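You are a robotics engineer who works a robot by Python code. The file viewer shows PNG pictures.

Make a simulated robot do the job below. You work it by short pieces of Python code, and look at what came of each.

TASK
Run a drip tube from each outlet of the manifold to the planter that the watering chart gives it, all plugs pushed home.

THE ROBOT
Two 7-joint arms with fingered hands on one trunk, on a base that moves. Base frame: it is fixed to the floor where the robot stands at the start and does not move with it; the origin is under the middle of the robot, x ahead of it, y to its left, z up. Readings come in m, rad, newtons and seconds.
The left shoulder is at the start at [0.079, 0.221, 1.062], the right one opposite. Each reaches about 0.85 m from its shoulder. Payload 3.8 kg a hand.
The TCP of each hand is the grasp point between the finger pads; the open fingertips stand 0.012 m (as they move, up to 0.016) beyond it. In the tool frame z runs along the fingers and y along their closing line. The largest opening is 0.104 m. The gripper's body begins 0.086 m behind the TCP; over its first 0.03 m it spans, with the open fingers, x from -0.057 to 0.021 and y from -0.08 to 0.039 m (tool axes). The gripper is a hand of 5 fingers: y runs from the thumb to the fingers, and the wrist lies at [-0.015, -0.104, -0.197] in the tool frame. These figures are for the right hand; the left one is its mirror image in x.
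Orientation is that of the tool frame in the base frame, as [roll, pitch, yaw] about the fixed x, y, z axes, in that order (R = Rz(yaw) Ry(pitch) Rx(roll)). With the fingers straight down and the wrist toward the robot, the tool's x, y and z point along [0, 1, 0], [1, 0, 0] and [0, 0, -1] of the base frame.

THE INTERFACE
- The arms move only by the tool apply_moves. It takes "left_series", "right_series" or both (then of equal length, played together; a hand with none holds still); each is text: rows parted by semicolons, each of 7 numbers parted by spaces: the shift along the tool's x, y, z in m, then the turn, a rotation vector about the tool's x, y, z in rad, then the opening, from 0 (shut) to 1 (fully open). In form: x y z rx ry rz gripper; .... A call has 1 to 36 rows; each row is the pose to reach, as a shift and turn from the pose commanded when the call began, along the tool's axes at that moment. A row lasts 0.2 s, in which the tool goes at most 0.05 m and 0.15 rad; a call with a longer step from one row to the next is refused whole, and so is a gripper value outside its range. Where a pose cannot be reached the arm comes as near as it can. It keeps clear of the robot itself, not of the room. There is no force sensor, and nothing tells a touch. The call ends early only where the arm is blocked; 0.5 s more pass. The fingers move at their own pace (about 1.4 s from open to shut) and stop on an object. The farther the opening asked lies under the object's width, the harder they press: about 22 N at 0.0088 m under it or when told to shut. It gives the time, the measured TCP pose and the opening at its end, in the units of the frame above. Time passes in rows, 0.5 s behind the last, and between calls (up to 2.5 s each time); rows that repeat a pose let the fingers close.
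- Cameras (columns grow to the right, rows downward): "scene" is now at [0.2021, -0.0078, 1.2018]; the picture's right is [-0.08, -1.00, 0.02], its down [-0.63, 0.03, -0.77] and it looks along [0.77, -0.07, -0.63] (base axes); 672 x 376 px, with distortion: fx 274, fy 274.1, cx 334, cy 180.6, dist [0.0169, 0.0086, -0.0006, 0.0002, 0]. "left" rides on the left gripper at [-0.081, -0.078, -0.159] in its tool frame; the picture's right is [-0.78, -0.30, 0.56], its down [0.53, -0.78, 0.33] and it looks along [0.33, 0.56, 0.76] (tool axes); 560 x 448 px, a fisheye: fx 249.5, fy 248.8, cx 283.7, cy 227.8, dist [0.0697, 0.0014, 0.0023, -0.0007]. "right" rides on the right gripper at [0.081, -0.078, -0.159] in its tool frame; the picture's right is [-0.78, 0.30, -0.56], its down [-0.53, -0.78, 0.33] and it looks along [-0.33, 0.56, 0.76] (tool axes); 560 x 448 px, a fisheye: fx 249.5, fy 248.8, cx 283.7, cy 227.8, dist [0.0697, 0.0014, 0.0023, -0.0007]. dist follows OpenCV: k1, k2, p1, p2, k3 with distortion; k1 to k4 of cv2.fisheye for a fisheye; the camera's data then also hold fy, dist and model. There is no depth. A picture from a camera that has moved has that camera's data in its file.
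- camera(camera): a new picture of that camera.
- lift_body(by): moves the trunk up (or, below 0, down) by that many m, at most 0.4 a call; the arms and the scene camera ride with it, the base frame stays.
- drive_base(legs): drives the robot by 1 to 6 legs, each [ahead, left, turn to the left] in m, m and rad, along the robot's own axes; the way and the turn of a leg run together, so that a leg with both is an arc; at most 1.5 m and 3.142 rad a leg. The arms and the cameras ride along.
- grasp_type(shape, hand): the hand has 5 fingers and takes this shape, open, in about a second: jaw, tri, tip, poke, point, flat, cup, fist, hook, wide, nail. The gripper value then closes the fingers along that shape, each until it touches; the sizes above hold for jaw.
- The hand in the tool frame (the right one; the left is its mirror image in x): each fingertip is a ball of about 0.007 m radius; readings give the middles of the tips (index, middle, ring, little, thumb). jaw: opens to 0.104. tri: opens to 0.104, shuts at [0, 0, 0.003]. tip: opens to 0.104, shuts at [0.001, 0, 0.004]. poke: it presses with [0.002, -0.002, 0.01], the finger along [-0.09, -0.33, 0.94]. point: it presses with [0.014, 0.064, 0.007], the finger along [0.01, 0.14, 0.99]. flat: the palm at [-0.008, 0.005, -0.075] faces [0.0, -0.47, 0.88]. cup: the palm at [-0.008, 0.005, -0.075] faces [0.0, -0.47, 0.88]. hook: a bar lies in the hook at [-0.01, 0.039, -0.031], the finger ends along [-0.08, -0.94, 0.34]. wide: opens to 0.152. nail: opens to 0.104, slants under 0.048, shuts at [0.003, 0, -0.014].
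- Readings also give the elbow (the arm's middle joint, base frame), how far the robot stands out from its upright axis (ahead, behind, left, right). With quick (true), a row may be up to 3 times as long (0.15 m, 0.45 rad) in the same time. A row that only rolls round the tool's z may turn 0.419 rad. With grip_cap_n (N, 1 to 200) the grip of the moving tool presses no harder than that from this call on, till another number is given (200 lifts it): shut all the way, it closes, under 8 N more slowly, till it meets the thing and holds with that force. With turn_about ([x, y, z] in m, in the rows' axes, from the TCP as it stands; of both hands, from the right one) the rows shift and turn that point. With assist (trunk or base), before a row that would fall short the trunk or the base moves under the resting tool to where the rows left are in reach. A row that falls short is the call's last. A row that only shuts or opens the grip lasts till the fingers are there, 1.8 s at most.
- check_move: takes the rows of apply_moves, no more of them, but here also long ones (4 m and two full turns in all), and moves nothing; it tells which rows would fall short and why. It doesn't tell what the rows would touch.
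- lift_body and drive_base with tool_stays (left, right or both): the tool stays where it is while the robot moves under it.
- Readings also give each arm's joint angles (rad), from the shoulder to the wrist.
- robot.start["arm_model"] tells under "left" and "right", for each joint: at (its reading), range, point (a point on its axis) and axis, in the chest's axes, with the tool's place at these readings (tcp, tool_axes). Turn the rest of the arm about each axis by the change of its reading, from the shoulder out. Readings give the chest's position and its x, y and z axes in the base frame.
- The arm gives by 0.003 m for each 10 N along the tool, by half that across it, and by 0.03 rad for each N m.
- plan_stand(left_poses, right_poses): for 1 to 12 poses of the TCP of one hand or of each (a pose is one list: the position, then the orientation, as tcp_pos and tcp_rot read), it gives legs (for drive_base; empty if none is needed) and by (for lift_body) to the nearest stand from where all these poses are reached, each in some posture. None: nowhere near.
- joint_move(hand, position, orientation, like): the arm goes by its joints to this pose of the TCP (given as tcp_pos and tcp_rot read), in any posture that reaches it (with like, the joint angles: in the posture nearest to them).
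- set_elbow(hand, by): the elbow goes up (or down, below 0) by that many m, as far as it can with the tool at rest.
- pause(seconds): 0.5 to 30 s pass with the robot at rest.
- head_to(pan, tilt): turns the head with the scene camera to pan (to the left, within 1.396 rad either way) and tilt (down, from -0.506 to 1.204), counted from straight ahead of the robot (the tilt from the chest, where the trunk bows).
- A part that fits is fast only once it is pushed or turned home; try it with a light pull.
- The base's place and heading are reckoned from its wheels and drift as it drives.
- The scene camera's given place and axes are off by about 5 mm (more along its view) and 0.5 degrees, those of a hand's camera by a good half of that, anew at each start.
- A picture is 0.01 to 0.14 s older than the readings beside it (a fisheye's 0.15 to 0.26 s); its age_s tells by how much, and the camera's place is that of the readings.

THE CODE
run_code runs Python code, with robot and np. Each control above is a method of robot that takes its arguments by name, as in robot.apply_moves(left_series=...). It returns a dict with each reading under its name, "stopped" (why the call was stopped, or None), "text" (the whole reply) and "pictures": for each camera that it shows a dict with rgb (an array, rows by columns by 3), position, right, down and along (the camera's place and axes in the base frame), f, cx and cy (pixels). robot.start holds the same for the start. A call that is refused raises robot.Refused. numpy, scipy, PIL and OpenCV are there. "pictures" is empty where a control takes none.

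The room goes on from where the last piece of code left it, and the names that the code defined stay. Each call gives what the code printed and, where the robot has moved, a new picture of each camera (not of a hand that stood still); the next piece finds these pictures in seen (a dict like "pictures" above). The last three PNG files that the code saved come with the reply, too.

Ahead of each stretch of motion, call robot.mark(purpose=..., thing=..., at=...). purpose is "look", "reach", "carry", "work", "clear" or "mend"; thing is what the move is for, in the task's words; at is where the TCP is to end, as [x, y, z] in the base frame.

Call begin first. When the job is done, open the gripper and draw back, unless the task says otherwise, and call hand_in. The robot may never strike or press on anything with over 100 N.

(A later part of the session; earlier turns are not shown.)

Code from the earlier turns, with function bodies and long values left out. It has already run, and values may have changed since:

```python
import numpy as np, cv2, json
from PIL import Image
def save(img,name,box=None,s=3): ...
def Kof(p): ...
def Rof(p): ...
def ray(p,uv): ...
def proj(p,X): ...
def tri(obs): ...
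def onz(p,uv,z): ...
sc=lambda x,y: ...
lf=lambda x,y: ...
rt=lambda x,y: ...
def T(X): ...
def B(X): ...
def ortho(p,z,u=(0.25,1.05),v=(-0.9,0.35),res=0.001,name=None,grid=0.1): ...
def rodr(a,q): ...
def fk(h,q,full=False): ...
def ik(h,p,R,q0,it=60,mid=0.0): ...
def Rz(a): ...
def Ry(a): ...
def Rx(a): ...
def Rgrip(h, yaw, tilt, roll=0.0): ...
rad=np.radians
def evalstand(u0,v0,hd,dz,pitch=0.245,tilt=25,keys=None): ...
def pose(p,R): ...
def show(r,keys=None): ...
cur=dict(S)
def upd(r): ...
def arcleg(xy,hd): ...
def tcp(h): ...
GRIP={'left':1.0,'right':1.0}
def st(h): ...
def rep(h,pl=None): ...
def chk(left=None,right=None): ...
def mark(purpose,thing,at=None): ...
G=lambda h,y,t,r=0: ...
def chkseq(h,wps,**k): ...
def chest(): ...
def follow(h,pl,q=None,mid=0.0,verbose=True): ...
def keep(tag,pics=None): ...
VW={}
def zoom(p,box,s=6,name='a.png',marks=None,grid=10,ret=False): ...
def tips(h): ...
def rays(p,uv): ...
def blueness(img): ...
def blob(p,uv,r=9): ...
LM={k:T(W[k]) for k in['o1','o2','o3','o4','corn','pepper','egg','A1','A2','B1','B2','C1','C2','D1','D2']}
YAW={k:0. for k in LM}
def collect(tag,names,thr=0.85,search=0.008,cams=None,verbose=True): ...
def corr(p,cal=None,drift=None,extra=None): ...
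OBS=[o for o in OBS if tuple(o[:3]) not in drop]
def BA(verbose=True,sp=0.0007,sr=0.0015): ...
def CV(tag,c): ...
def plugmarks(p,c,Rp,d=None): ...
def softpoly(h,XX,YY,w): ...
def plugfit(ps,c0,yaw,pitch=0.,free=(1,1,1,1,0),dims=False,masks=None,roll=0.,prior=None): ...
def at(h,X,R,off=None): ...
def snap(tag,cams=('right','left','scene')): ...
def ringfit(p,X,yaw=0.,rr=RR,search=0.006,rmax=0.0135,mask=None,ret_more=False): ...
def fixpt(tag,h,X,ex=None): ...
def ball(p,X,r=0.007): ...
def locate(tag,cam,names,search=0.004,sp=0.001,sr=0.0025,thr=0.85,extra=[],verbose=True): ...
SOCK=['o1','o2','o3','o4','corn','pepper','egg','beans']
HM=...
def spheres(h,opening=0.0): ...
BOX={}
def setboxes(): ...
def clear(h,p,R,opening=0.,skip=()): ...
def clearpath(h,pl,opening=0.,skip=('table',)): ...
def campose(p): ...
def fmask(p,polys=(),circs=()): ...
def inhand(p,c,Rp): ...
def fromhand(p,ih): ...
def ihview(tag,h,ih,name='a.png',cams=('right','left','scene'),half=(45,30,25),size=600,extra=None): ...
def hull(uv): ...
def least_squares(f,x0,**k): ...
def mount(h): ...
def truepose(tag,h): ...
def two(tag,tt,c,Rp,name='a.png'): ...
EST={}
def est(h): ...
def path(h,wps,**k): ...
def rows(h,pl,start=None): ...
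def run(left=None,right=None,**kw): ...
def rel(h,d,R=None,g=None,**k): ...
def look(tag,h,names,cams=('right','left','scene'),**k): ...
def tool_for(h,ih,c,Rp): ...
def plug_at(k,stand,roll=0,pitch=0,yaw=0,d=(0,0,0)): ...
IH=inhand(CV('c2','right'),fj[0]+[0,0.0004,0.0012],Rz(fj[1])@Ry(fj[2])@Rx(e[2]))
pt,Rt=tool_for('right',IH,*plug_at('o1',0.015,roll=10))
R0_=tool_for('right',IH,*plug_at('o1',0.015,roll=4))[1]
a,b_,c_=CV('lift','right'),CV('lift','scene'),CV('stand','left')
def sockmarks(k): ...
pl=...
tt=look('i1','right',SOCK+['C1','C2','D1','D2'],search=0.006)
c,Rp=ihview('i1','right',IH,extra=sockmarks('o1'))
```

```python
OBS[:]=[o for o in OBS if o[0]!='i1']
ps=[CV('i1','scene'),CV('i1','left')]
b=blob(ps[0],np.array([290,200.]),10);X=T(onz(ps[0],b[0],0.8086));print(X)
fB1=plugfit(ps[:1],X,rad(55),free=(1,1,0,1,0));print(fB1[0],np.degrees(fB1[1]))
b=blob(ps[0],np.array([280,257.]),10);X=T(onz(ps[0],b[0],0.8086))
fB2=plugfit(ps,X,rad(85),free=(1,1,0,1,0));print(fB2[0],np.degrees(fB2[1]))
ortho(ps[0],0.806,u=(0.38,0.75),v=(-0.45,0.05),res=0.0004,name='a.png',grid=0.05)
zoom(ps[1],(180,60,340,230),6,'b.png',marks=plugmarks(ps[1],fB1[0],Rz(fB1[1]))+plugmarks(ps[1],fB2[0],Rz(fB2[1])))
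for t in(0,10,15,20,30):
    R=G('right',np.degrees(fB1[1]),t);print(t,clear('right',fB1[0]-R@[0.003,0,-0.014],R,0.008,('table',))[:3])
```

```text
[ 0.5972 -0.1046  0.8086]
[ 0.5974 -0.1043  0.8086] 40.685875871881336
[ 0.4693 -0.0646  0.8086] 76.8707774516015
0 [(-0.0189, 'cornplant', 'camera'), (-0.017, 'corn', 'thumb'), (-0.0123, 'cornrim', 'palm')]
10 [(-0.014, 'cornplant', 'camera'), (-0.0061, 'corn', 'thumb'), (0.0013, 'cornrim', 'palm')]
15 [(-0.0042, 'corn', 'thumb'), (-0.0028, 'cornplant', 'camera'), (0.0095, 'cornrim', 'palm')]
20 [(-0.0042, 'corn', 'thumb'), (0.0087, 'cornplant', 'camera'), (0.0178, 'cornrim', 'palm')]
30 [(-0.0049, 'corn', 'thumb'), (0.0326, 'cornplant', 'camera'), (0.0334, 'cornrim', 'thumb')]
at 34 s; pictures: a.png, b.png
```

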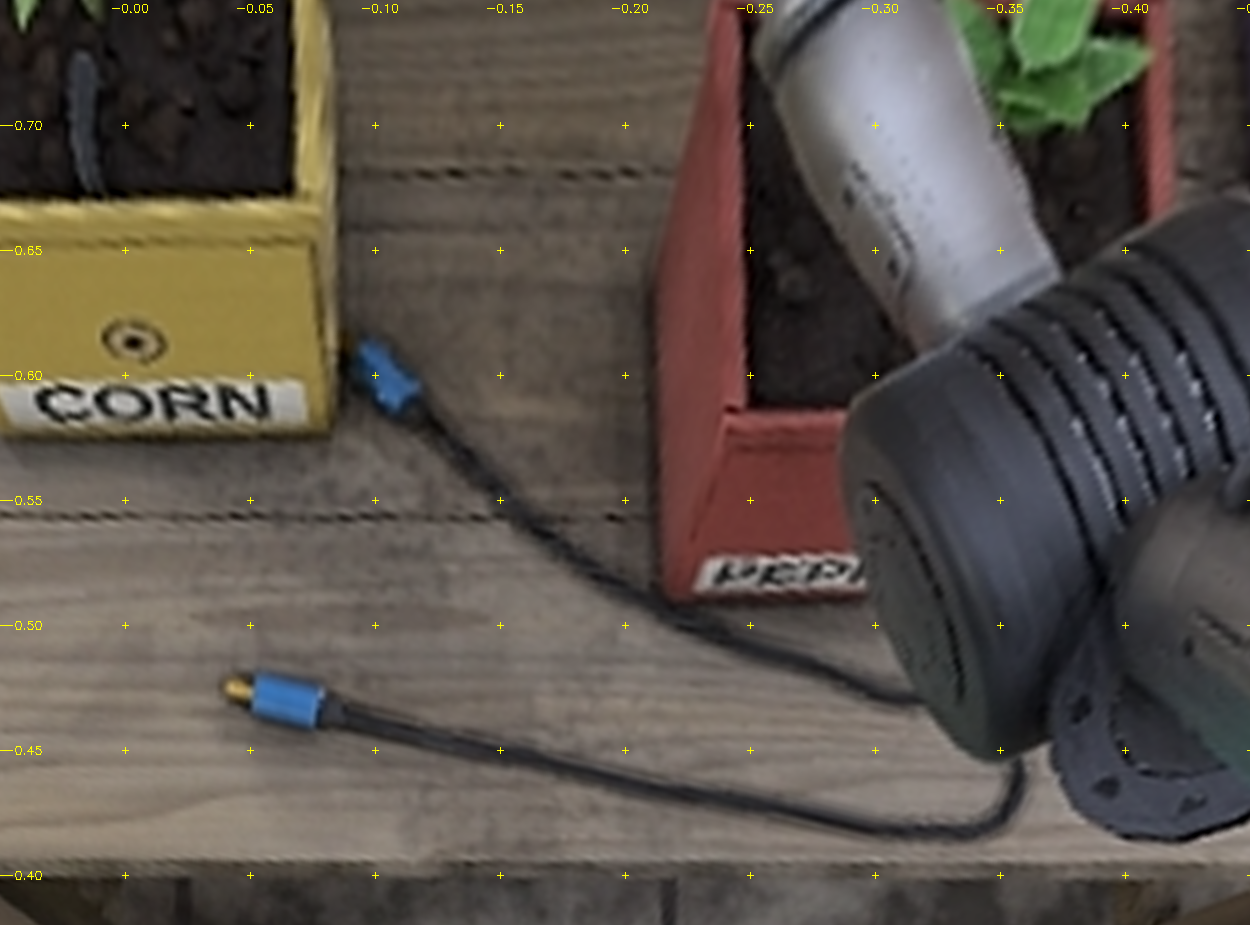

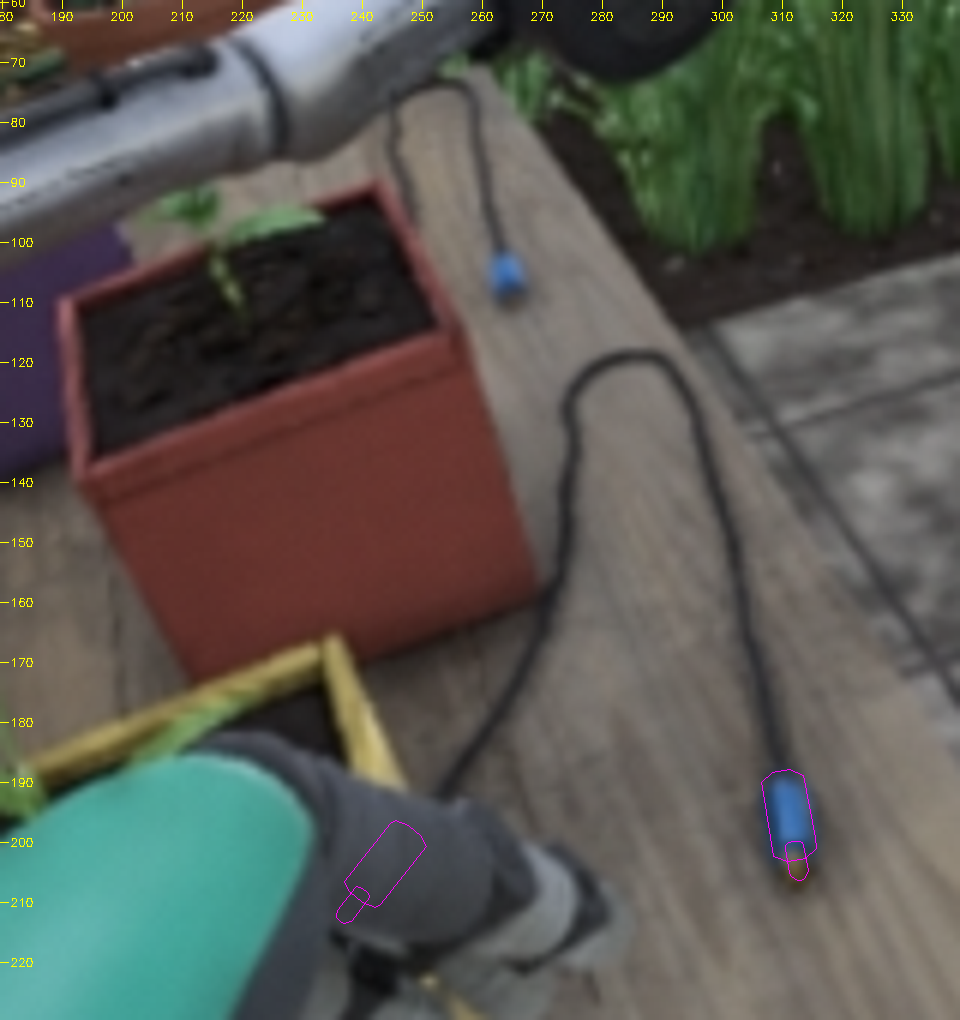

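```python
EST.pop('right',None)
pl=path('right',[([0.79,-0.2,0.92],G('right',5,25,8)),([0.70,-0.165,0.965],G('right',22,25,4)),([0.595,-0.135,0.96],G('right',50,25))],vmax=0.042)
print(min(clear('right',p_,R_,0,('table',))[0] for p_,R_,g in pl));chk(right=pl)
print(clear('right',pl[-1][0],pl[-1][1],0.05,('table',))[:3])
mark('mend','drip tube',pl[-1][0]);r=run(right=pl)
r=upd(robot.grasp_type(shape='nail',hand='right'));show(r,['right_f','right_shape']);GRIP['right']=1.0
```

```text
(0.0195, 'pepperplant', 'little')
every row is in reach
right fingertips at the last pose, as now bent (base frame): [[0.618, -0.019, 0.958], [0.592, -0.045, 1.009], [0.582, -0.059, 1.009], [0.575, -0.07, 1.008], [0.608, -0.016, 0.958]]
[(0.0269, 'pepperplant', 'little'), (0.035, 'cornrim', 'thumb'), (0.0396, 'corn', 'thumb')]
right t=37.0 p=[ 0.5961 -0.1372  0.9602] gap=0.0000 q=[0.229, 0.387, -0.658, 2.334, -0.255, -1.836, 1.632] err=[ 1.1058 -2.2459  0.2   ] rerr=[-0.0014  0.0019 -0.0013]
  tips [0.003, 0.0058, 0.0038] [-0.0003, -0.0039, 0.0026]
right_finger_gap 0.0921
right_shape nail
right_fingertips [[0.0001, 0.0552, 0.0029], [-0.0092, -0.0025, -0.0503], [-0.0247, -0.0064, -0.0594], [-0.036, -0.0093, -0.0644], [0.0002, -0.0534, 0.0036]]
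at 38 s; pictures: scene, right
```

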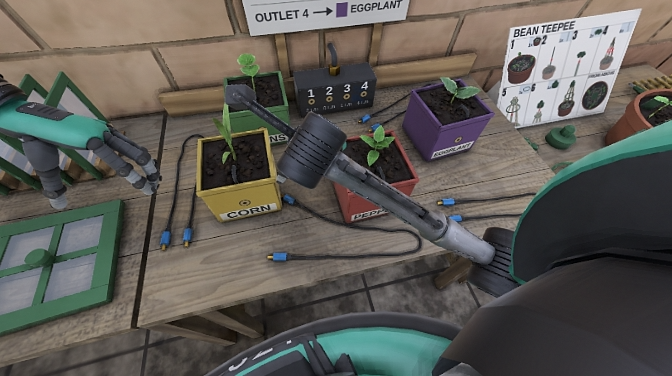

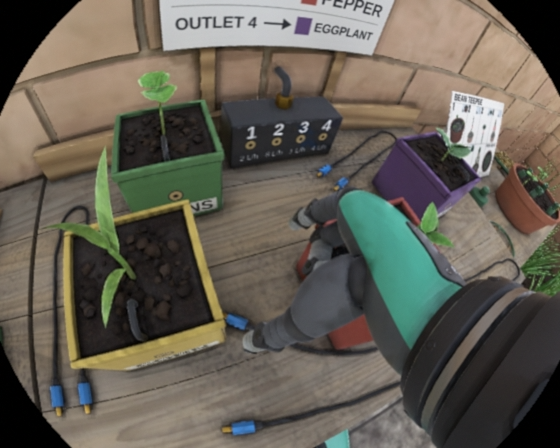

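```python
tt=look('n0','right',SOCK+['A1','A2','D1'],cams=('right',),search=0.006)
p,R=est('right');pl=path('right',[([0.593,-0.128,0.945],G('right',50,25),0.23)],n=5)
mark('mend','drip tube',pl[-1][0]);r=run(right=pl)
tt=look('n1','right',SOCK+['A1','A2','D1'],search=0.006);print(tt,cur['right_finger_gap'],cur['right_fingertips'])
ims=[]
for cam,hf,s in(('right',55,8),('left',44,10)):
    p=CV('n1',cam);u=np.round(proj(p,B(tt[[0,4]].mean(0)+[0,0,0.015]))).astype(int)
    ims.append(np.clip(zoom(p,(u[0]-hf,u[1]-hf,u[0]+hf,u[1]+hf),s,marks=list(proj(p,B(tt[[0,4]]))),ret=True).astype(float)*1.3,0,255).astype(np.uint8))
Image.fromarray(np.hstack(ims)).save('a.png')
```

```text
n0 right  o1(-0.7,-0.2|0.96) o2(-0.7,-0.1|0.99) o3(-0.8,-0.1|0.96) o4(-0.8,-0.2|0.99) beans(-0.8,0.0|0.94) A1(-0.3,0.6) A2(-0.3,0.7) D1(-1.0,-0.6)
 ex [ 0.0661 -0.099  -0.1488 -0.757   0.0754 -3.1755] res [0.1 0.1 0.1 0.1 0.1 0.1 0.2 0.4]
true-aim [ 0.7886 -1.0112 -0.5191] [ 0.0007  0.0034 -0.0045]
right t=41.7 p=[ 0.5932 -0.1282  0.947 ] gap=0.0313 q=[0.22, 0.396, -0.696, 2.313, -0.267, -1.808, 1.667] err=[ 0.2004 -0.2122  2.    ] rerr=[0.0003 0.004  0.0069]
  tips [0.0024, 0.0212, -0.0133] [0.002, -0.0243, -0.0157]
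n1 right  o1(-0.6,-0.4|0.99) o2(-0.6,-0.4|0.96) o3(-0.7,-0.4|0.97) o4(-0.7,-0.4|0.98) A1(-0.4,-0.4) A2(-0.5,-0.2) D1(-0.5,-0.6)
 ex [-0.4523 -0.4213 -0.0585 -0.411   0.6948 -1.5721] res [0.  0.  0.1 0.1 0.1 0.1 0.2]
n1 left  o4(0.3,0.3|0.96) A2(0.1,1.6) D1(-0.2,0.5)
 ex [ 0.1026 -1.4864  0.0202 -1.8778  1.1881  1.8738] res [0.2 0.3 0.4]
n1 scene  o1(0.1,-0.0|0.98) o2(0.1,-0.1|0.96) o3(0.0,0.0|0.97) o4(0.0,-0.1|0.96) corn(0.1,-0.0|0.86) egg(0.2,-0.1|0.92) A1(0.2,0.0) A2(0.2,0.0) D1(0.2,-0.0)
 ex [ 0.012  -0.0165 -0.112   0.6538  0.0257 -0.1253] res [0.  0.  0.1 0.1 0.  0.  0.  0.  0.1]
true-aim [-1.114  -0.5601  0.5912] [0.0023 0.0033 0.0045]
[[ 0.606  -0.1448  0.9586]
 [ 0.5714 -0.147   0.9842]
 [ 0.5574 -0.1596  0.9861]
 [ 0.5483 -0.1696  0.9863]
 [ 0.5702 -0.1168  0.9608]] 0.0313 [[0.0024, 0.0212, -0.0133], [-0.0084, -0.0041, -0.0465], [-0.0245, -0.0068, -0.0561], [-0.0367, -0.0074, -0.062], [0.002, -0.0243, -0.0157]]
at 42 s; pictures: scene, right, a.png
```

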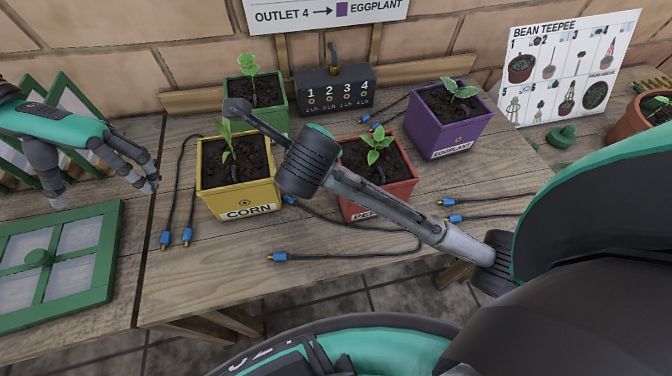

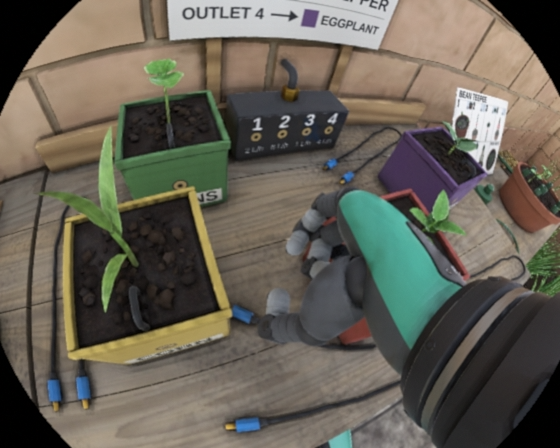

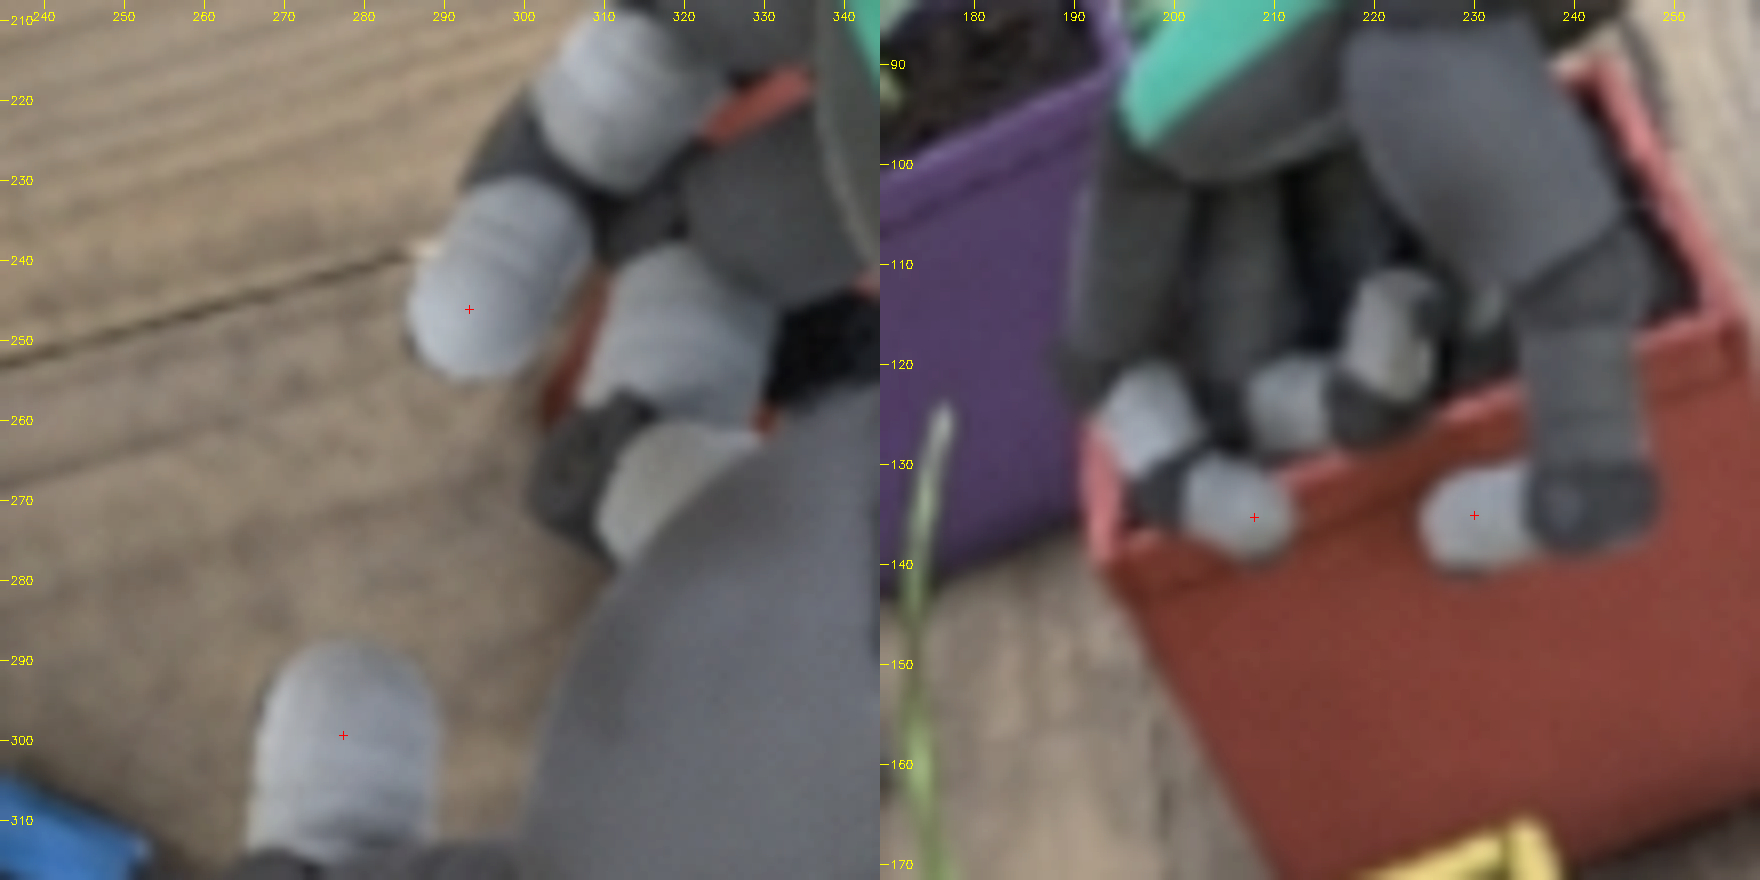

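```python
pr_,pl_=CV('n1','right'),CV('n1','left');P0,R0_=truepose('n1','right')
J={'itip':((293.3,246.2),(207.6,135.3)),'ttip':((277.5,299.5),(229.8,135.6)),'iDIP':((301,228),(199.5,133)),'iMid':((311,220),(197.5,125)),'iPIP':((318,205),(193,119)),'mDIP':((312,268),(219.5,124.5)),'mMid':((320,249),(212,124)),'mPIP':((327,232),(206,124)),'tIP':((273,327),(242,134.5)),'tMCP':((311,330),(241,111))}
for k,(a,b) in J.items():
    X,e_=tri([(pr_,a),(pl_,b)]);print(k,R0_.T@(T(X)-P0),e_)
Image.fromarray(np.hstack([zoom(pr_,(245,175,385,355),5,ret=True),zoom(pl_,(170,30,290,160),7,ret=True)[:900]])).save('a.png')
zoom(CV('c2','left'),(225,95,305,175),10,'b.png')
```

```text
itip [ 0.0024  0.0217 -0.0131] [array([-0.1, -0.5]), array([0.2, 0. ])]
ttip [ 0.0015 -0.0238 -0.0147] [array([-0.1, -0.3]), array([ 0.1, -0. ])]
iDIP [ 0.0029  0.0385 -0.0165] [array([-0.1, -0.8]), array([0.4, 0. ])]
iMid [ 0.0045  0.0392 -0.0308] [array([-0.1, -0.8]), array([0.4, 0. ])]
iPIP [ 0.0087  0.0446 -0.0421] [array([0. , 0.2]), array([-0.1, -0. ])]
mDIP [-0.009   0.0035 -0.0296] [array([0. , 0.1]), array([-0.,  0.])]
mMid [-0.0116  0.0216 -0.0295] [array([0., 0.]), array([-0., -0.])]
mPIP [-0.0152  0.0396 -0.0284] [array([0.2, 1.2]), array([-0.5, -0. ])]
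tIP [-0.0014 -0.044  -0.0168] [array([0.3, 1.1]), array([-0.5,  0.1])]
tMCP [-0.0034 -0.0448 -0.0534] [array([-0. , -0.1]), array([ 0., -0.])]
at 42 s; pictures: a.png, b.png
```

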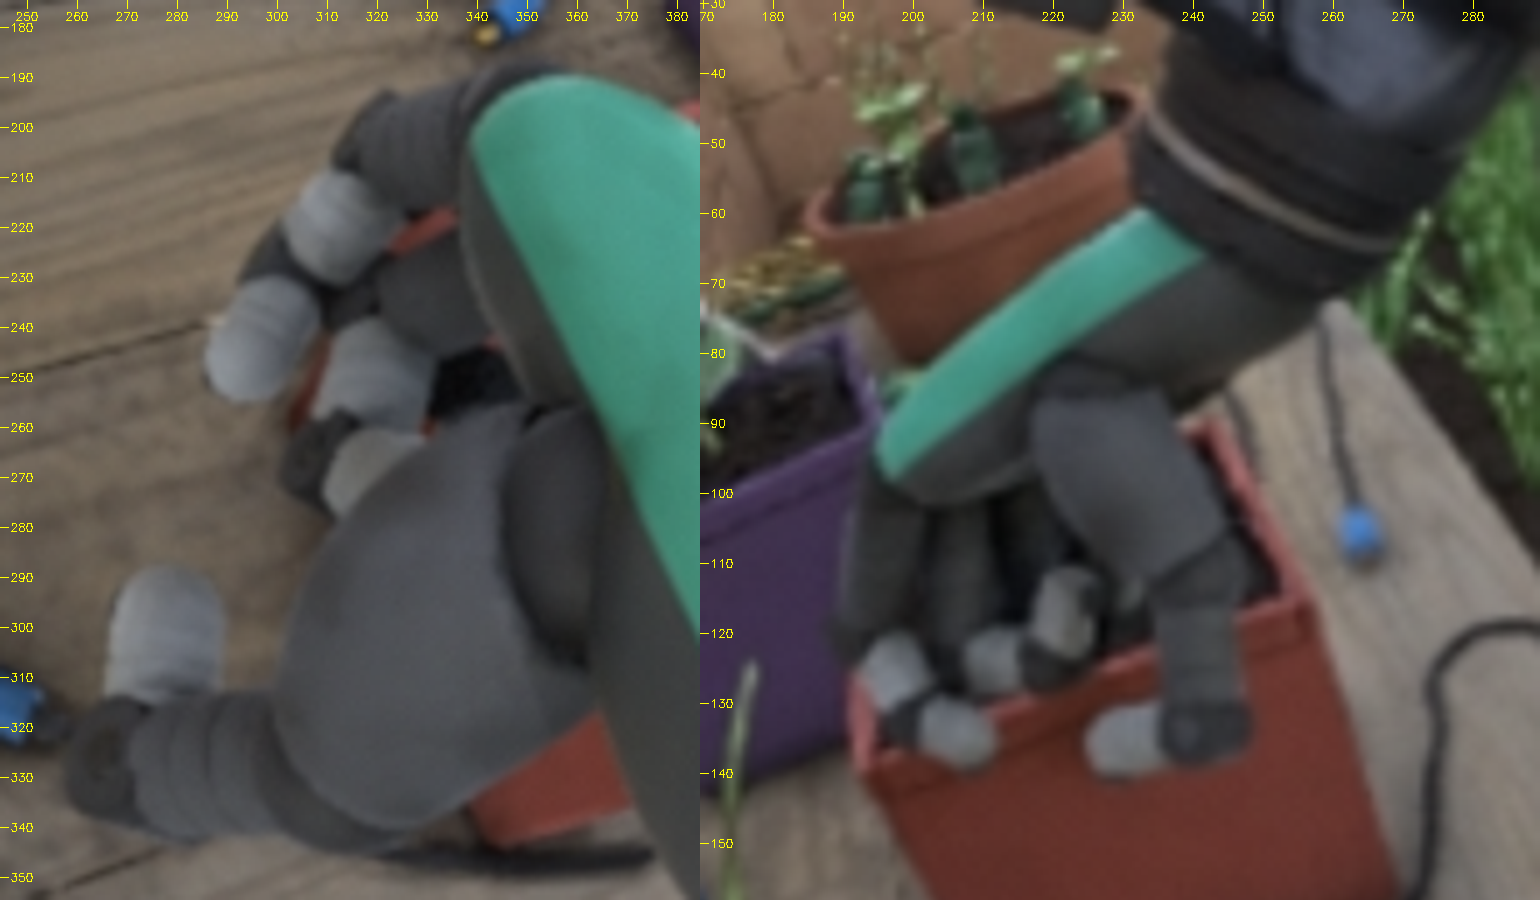

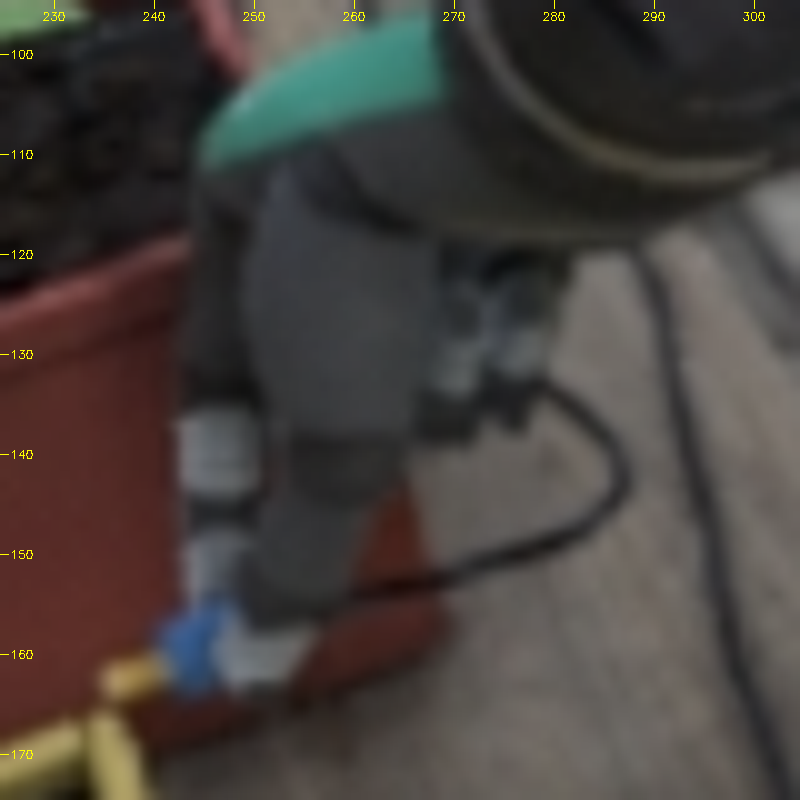

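```python
HMtip=[list(c) for c in HM]
HMnail=[list(c) for c in HM]
HMnail[0]=[(0.0026,0.013,-0.0135,.007),(0.003,0.030,-0.0168,.008),(0.006,0.041,-0.035,.009),(0.011,0.030,-0.072,.012)]
HMnail[1]=[(0.002,-0.014,-0.015,.008),(0,-0.034,-0.0168,.009),(-0.001,-0.038,-0.0534,.011),(0.004,-0.03,-0.078,.017),(0.0,-0.03,-0.1,.018)]
for H_ in(HMtip,HMnail):
    H_[2]=[(-0.010,0.030,-0.072,.012),(-0.013,0.028,-0.029,.009),(-0.009,0.0035,-0.0296,.0075),(-0.008,-0.004,-0.047,.007)]
HM=HMnail
ps=[CV('n0','right'),CV('n1','scene')]
m0=fmask(ps[0],polys=[[(205,300),(222,300),(228,340),(205,340)],[(243,335),(262,322),(262,350),(243,350)]])
fB1=plugfit(ps,fB1[0],fB1[1],free=(1,1,0,1,0),masks=[m0,None]);print(fB1[0],np.degrees(fB1[1]))
cb=[proj(ps[0],B(BOX['corn'][0]+np.array([[1,1,-1],[1,-1,-1],[-1,-1,-1],[-1,1,-1],[1,1,-1]])*BOX['corn'][1]))]
Image.fromarray(np.hstack([zoom(ps[0],(195,285,275,365),9,marks=plugmarks(ps[0],fB1[0],Rz(fB1[1]))+cb,ret=True),zoom(ps[1],(260,170,320,230),12,marks=plugmarks(ps[1],fB1[0],Rz(fB1[1]))+[proj(ps[1],B(BOX['corn'][0]+np.array([[1,1,-1],[1,-1,-1],[-1,-1,-1],[-1,1,-1],[1,1,-1]])*BOX['corn'][1]))],ret=True)])).save('a.png')
NP=np.array([0.0022,-0.0015,-0.0145])
for yaw in(41,50,56,62):
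    for back in(0.003,0.006):
        for tilt in(15,20):
            R=G('right',yaw,tilt);X=fB1[0]-back*Rz(fB1[1])[:,0];print(yaw,back,tilt,clear('right',X-R@NP,R,0.008,('table',))[:3])
```

```text
[ 0.5977 -0.1032  0.8086] 47.39853715209747
41 0.003 15 [(-0.004, 'corn', 'thumb'), (-0.0023, 'cornplant', 'camera'), (0.0108, 'cornrim', 'palm')]
41 0.003 20 [(-0.0039, 'corn', 'thumb'), (0.0091, 'cornplant', 'camera'), (0.0192, 'cornrim', 'palm')]
41 0.006 15 [(-0.001, 'corn', 'thumb'), (-0.0002, 'cornplant', 'camera'), (0.0136, 'cornrim', 'palm')]
41 0.006 20 [(-0.0009, 'corn', 'thumb'), (0.0112, 'cornplant', 'camera'), (0.022, 'cornrim', 'palm')]
50 0.003 15 [(0.0006, 'corn', 'thumb'), (0.0115, 'cornplant', 'camera'), (0.0151, 'cornrim', 'palm')]
50 0.003 20 [(0.0007, 'corn', 'thumb'), (0.0212, 'cornplant', 'camera'), (0.0234, 'cornrim', 'palm')]
50 0.006 15 [(0.0036, 'corn', 'thumb'), (0.0135, 'cornplant', 'camera'), (0.0179, 'cornrim', 'palm')]
50 0.006 20 [(0.0037, 'corn', 'thumb'), (0.0232, 'cornplant', 'camera'), (0.026, 'cornrim', 'thumb')]
56 0.003 15 [(0.0037, 'corn', 'thumb'), (0.0179, 'cornrim', 'palm'), (0.0201, 'cornplant', 'camera')]
56 0.003 20 [(0.0038, 'corn', 'thumb'), (0.026, 'cornrim', 'thumb'), (0.0287, 'cornplant', 'camera')]
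56 0.006 15 [(0.0067, 'corn', 'thumb'), (0.0206, 'cornrim', 'palm'), (0.0222, 'cornplant', 'camera')]
56 0.006 20 [(0.0068, 'corn', 'thumb'), (0.0285, 'cornrim', 'thumb'), (0.03, 'pepper', 'little')]
62 0.003 15 [(0.0067, 'corn', 'thumb'), (0.0206, 'cornrim', 'palm'), (0.0283, 'cornplant', 'camera')]
62 0.003 20 [(0.0068, 'corn', 'thumb'), (0.0285, 'cornrim', 'thumb'), (0.0304, 'pepper', 'little')]
62 0.006 15 [(0.0094, 'corn', 'thumb'), (0.0234, 'cornrim', 'palm'), (0.0303, 'cornplant', 'camera')]
62 0.006 20 [(0.0094, 'corn', 'thumb'), (0.0282, 'pepper', 'little'), (0.031, 'cornrim', 'thumb')]
at 42 s; pictures: a.png
```

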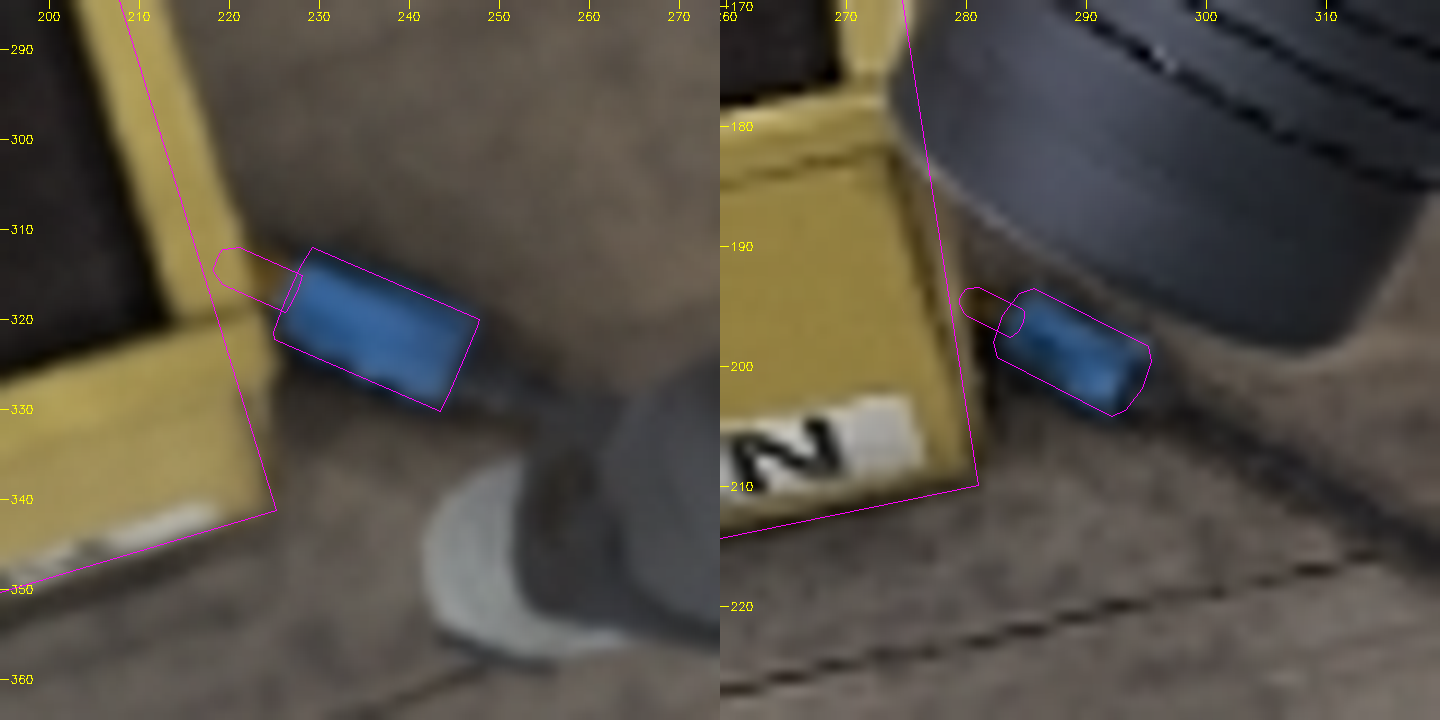

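```python
Rg=G('right',54,20);ax=Rz(rad(54))[:,0];Xg=fB1[0]-0.004*Rz(fB1[1])[:,0]
pg=Xg-Rg@NP
pl=path('right',[(pg-0.016*ax+[0,0,0.085],Rg),(pg-0.005*ax+[0,0,0.013],Rg)],vmax=0.03)
print(min(clear('right',p_,R_,0.008,('table',))[0] for p_,R_,g in pl))
mark('mend','drip tube',pl[-1][0]);r=run(right=pl)
tt=look('n2','right',SOCK+['A1','A2','D1','D2'],search=0.006);print(tt[[0,4]],tt[[0,4]].mean(0)-Xg)
def two(tag,h,tt,c,Rp,name='a.png',cams=None,gain=1.3,extra=None):
    ims=[]
    for cam in cams or (h,'left' if h=='right' else 'right'):
        hf=50 if cam==h else 34;p=CV(tag,cam);u=np.round(proj(p,B(c))).astype(int)
        p=dict(p,rgb=np.clip(p['rgb']*gain,0,255).astype(np.uint8))
        im=zoom(p,(u[0]-hf,u[1]-hf,u[0]+hf,u[1]+hf),800//(2*hf)+(cam!=h),marks=plugmarks(p,c,Rp)+list(proj(p,B(tt[[0,4]])))+(extra(p) if extra else []),ret=True);ims.append(cv2.resize(im,(800,800)))
    Image.fromarray(np.hstack(ims)).save(name)
two('n2','right',tt,fB1[0],Rz(fB1[1]),cams=('right','scene'))
```

```text
(0.0087, 'corn', 'thumb')
right t=44.2 p=[ 0.5972 -0.1097  0.8072] gap=0.0242 q=[0.152, 0.382, -0.808, 1.955, -0.354, -1.491, 1.773] err=[ 2.1517 -0.9934 -0.022 ] rerr=[-0.008  -0.0041 -0.0043]
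  tips [0.0027, 0.0194, -0.0141] [0.0017, -0.02, -0.0145]
n2 right  o1(0.0,0.3|0.99) o2(-0.1,0.2|0.99) o3(-0.2,0.2|0.99) o4(-0.4,0.2|0.99) corn(1.3,0.6|0.88) D1(-0.0,-0.3) D2(-0.1,-0.5)
 ex [ 0.0323  0.5146  0.2349  0.9146 -0.8086 -1.9195] res [0.1 0.1 0.1 0.2 0.  0.4 0.5]
n2 left  o4(0.4,0.2|0.96) A2(0.2,1.5) D1(-0.2,0.4) D2(-0.5,0.1)
 ex [ 0.2108 -1.5864 -0.096  -1.0017  1.0187  1.2272] res [0.4 0.3 0.2 0.6]
n2 scene  o1(0.1,0.0|0.97) o2(0.1,-0.0|0.97) o3(0.0,0.0|0.97) o4(0.0,-0.1|0.96) corn(0.1,-0.0|0.88) pepper(0.1,0.0|0.86) egg(0.2,-0.1|0.92) A1(0.2,0.1) A2(0.0,0.0) D1(0.4,-0.2) D2(-0.0,-0.8)
 ex [ 0.1683 -0.0589 -0.1396  0.6454  0.2129 -0.1816] res [0.1 0.  0.1 0.  0.  0.1 0.  0.1 0.1 0.4 0.7]
true-aim [ 0.8915 -0.8603 -1.3682] [-0.0052 -0.0051 -0.0042]
[[ 0.6101 -0.1228  0.8202]
 [ 0.5777 -0.1004  0.8199]] [-0.0011 -0.0055  0.0114]
at 44 s; pictures: scene, right, a.png
```

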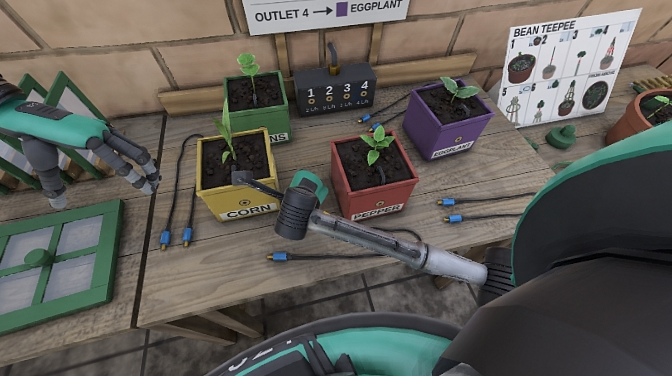

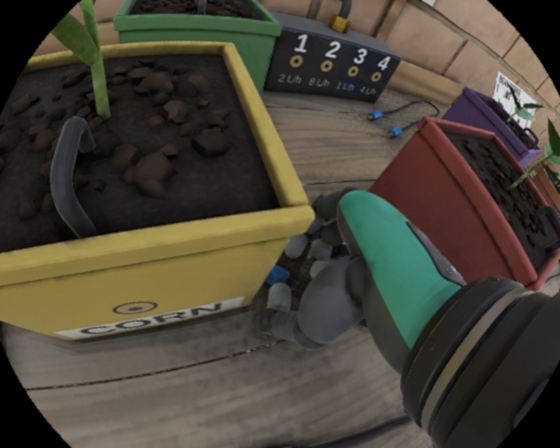

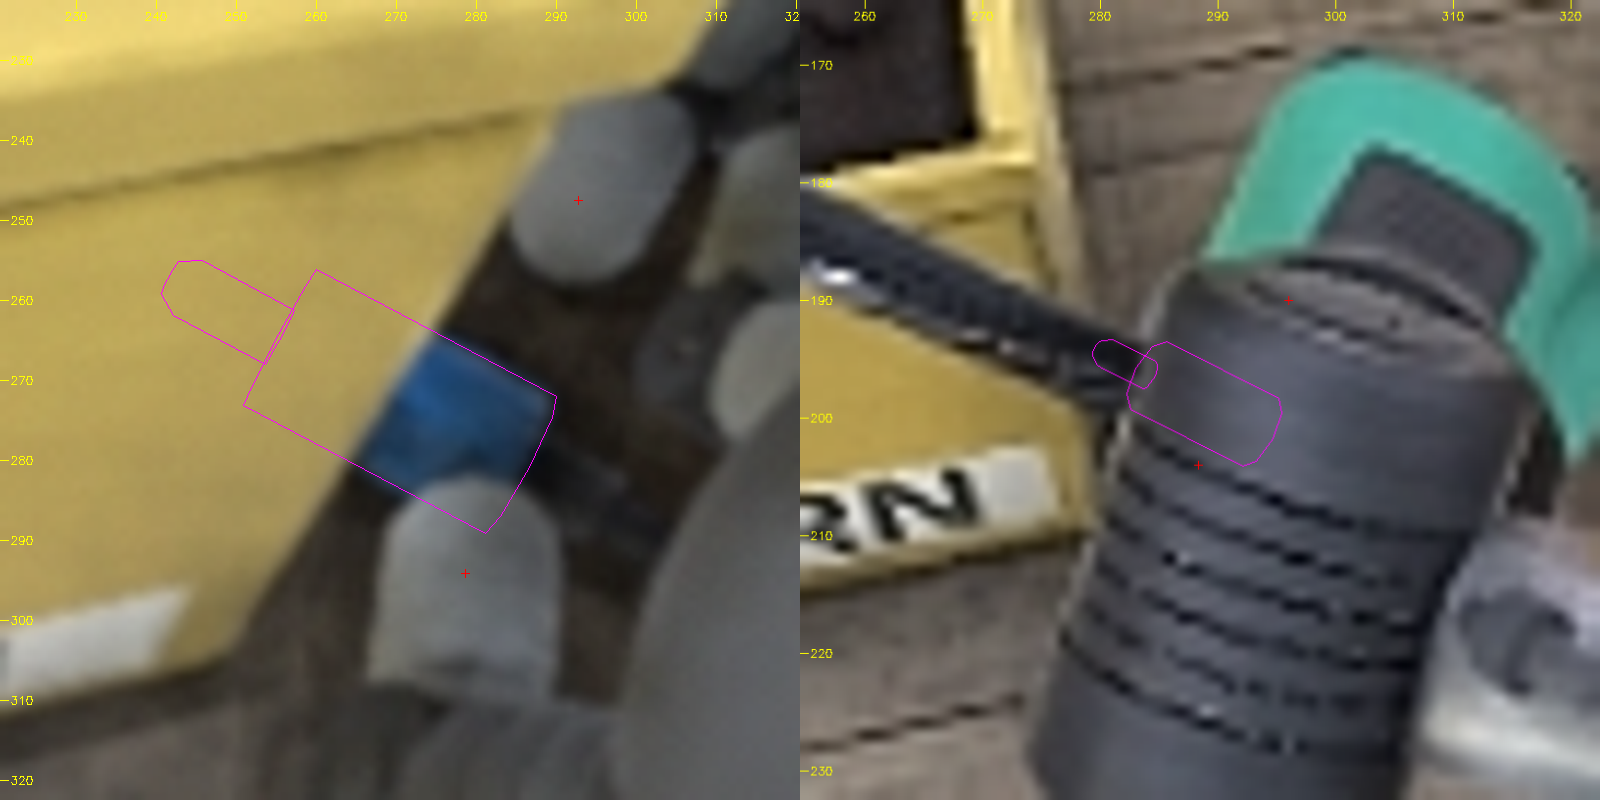

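```python
ft0=np.array(cur['right_fingertips'])
pl=rel('right',[0.0015,0.0058,-0.0125],R=Rg,vmax=0.008)
mark('mend','drip tube',pl[-1][0]);r=run(right=pl);print((np.array(cur['right_fingertips'])-ft0)*1000)
tt=look('n3','right',['o1','o2','o3','o4','D1'],cams=('right',),search=0.004);print(tt[[0,4]],tt[[0,4]].mean(0)-Xg)
two('n3','right',tt,fB1[0],Rz(fB1[1]),cams=('right',))
```

```text
right t=45.3 p=[ 0.5991 -0.1029  0.7968] gap=0.0242 q=[0.155, 0.367, -0.813, 1.915, -0.353, -1.457, 1.78] err=[1.7239 0.9162 3.4462] rerr=[0.0025 0.0035 0.0082]
  tips [0.0027, 0.0194, -0.0141] [0.0017, -0.02, -0.0145]
[[0. 0. 0.]
 [0. 0. 0.]
 [0. 0. 0.]
 [0. 0. 0.]
 [0. 0. 0.]]
n3 right  o1(-0.4,0.7|0.99) o2(-0.4,0.7|0.99) o3(-0.5,0.6|0.99) o4(-0.6,0.6|0.99) D1(0.2,0.4)
 ex [ 0.0859 -0.1006  0.4525  0.3048 -1.9367 -0.6516] res [0.  0.  0.  0.2 0.6]
true-aim [-0.0526  0.4962  2.9819] [ 0.0041 -0.0002  0.0059]
[[ 0.6118 -0.1165  0.8105]
 [ 0.5791 -0.0944  0.8106]] [0.0004 0.0007 0.0019]
at 45 s; pictures: scene, right, a.png
```

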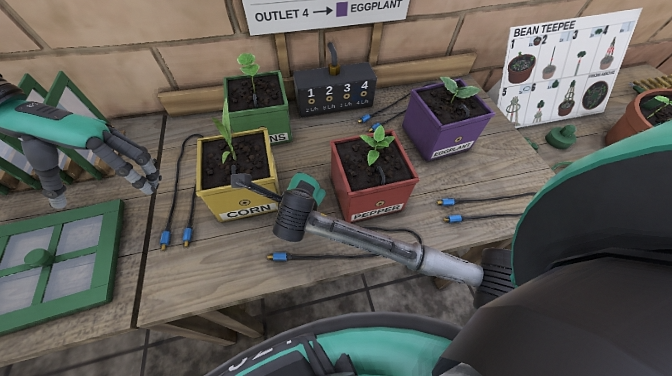

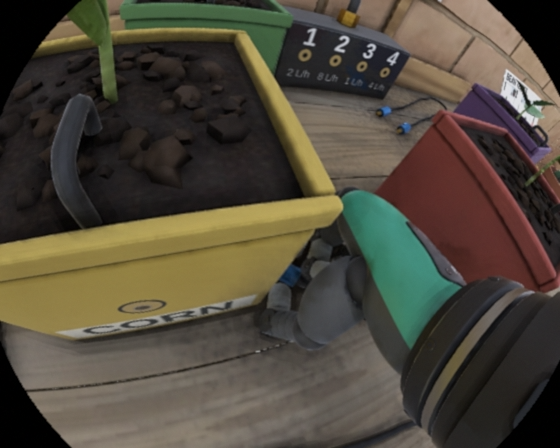

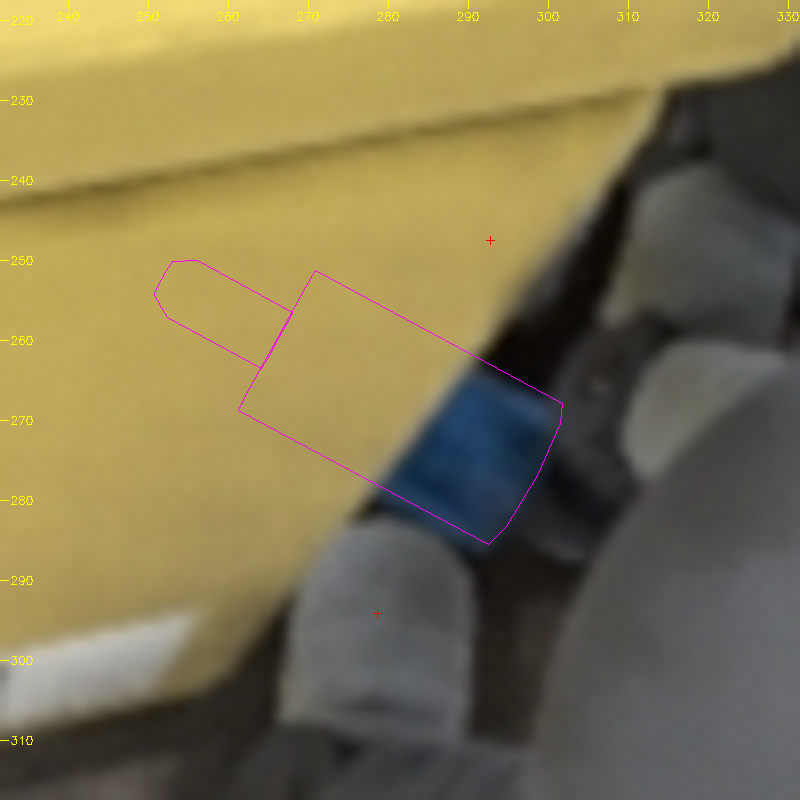

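```python
p,R=est('right');q=p+[0,0,0.0005]
mark('mend','drip tube',q);r=run(right=[(q,R,0.0)],grip_cap_n=5)
print(cur['right_finger_gap'],cur['right_fingertips'])
tt=look('n4','right',['o1','o2','o3','o4','D1'],cams=('right',),search=0.004,verbose=False)
p,R=est('right');ax=Rz(rad(54))[:,0]
pl=[(p+[0,0,0.008*i]-ax*0.001*max(i-1,0)**1.5,R,0.0) for i in range(1,6)]+path('right',[([0.565,-0.132,0.865],G('right',45,20))],start=(p+[0,0,0.04]-ax*0.008,R),n=4)
pl=[(a,b,0.0) for a,b,g in pl]
print(min(clear('right',p_,R_,0.0,('table',))[0] for p_,R_,g in pl))
mark('carry','drip tube',pl[-1][0]);r=run(right=pl)
tt=look('n5','right',SOCK+['A1','A2','D1'],search=0.006,verbose=False);print(tt[[0,4]],cur['right_finger_gap'],cur['right_fingertips'])
IH=inhand(CV('n3','right'),fB1[0],Rz(fB1[1]));c,Rp=fromhand(CV('n5','right'),IH)
two('n5','right',tt,c,Rp);zoom(VW['n4']['right'],(240,215,340,315),8,'b.png')
```

```text
right t=46.8 p=[ 0.5987 -0.1048  0.7988] gap=0.0097 q=[0.155, 0.367, -0.812, 1.92, -0.353, -1.463, 1.777] err=[ 1.3891 -1.5421  1.9643] rerr=[-0.      0.0026 -0.0027]
  tips [0.0031, 0.0113, -0.0128] [0.0031, -0.0135, -0.015]
0.0097 [[0.0031, 0.0113, -0.0128], [-0.009, -0.0038, -0.0527], [-0.0253, -0.0071, -0.0608], [-0.0353, -0.008, -0.0659], [0.0031, -0.0135, -0.015]]
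true-aim [-0.1    -0.1724  1.8108] [ 0.0005  0.0013 -0.0012]
(0.004, 'corn', 'thumb')
right t=49.0 p=[ 0.5646 -0.1316  0.8627] gap=0.0097 q=[0.103, 0.374, -0.787, 2.164, -0.417, -1.751, 1.794] err=[-0.4045  0.3628 -2.3   ] rerr=[-0.006   0.0025  0.0058]
  tips [0.0026, 0.0109, -0.0137] [0.0031, -0.0135, -0.015]
true-aim [ 0.6632  0.5436 -0.4783] [0.0003 0.0079 0.0092]
[[ 0.572  -0.1407  0.8782]
 [ 0.5546 -0.1236  0.8798]] 0.0097 [[0.0026, 0.0109, -0.0137], [-0.0083, -0.0028, -0.0566], [-0.0253, -0.0054, -0.0641], [-0.037, -0.0058, -0.0688], [0.0031, -0.0135, -0.015]]
at 49 s; pictures: scene, right, a.png, b.png
```

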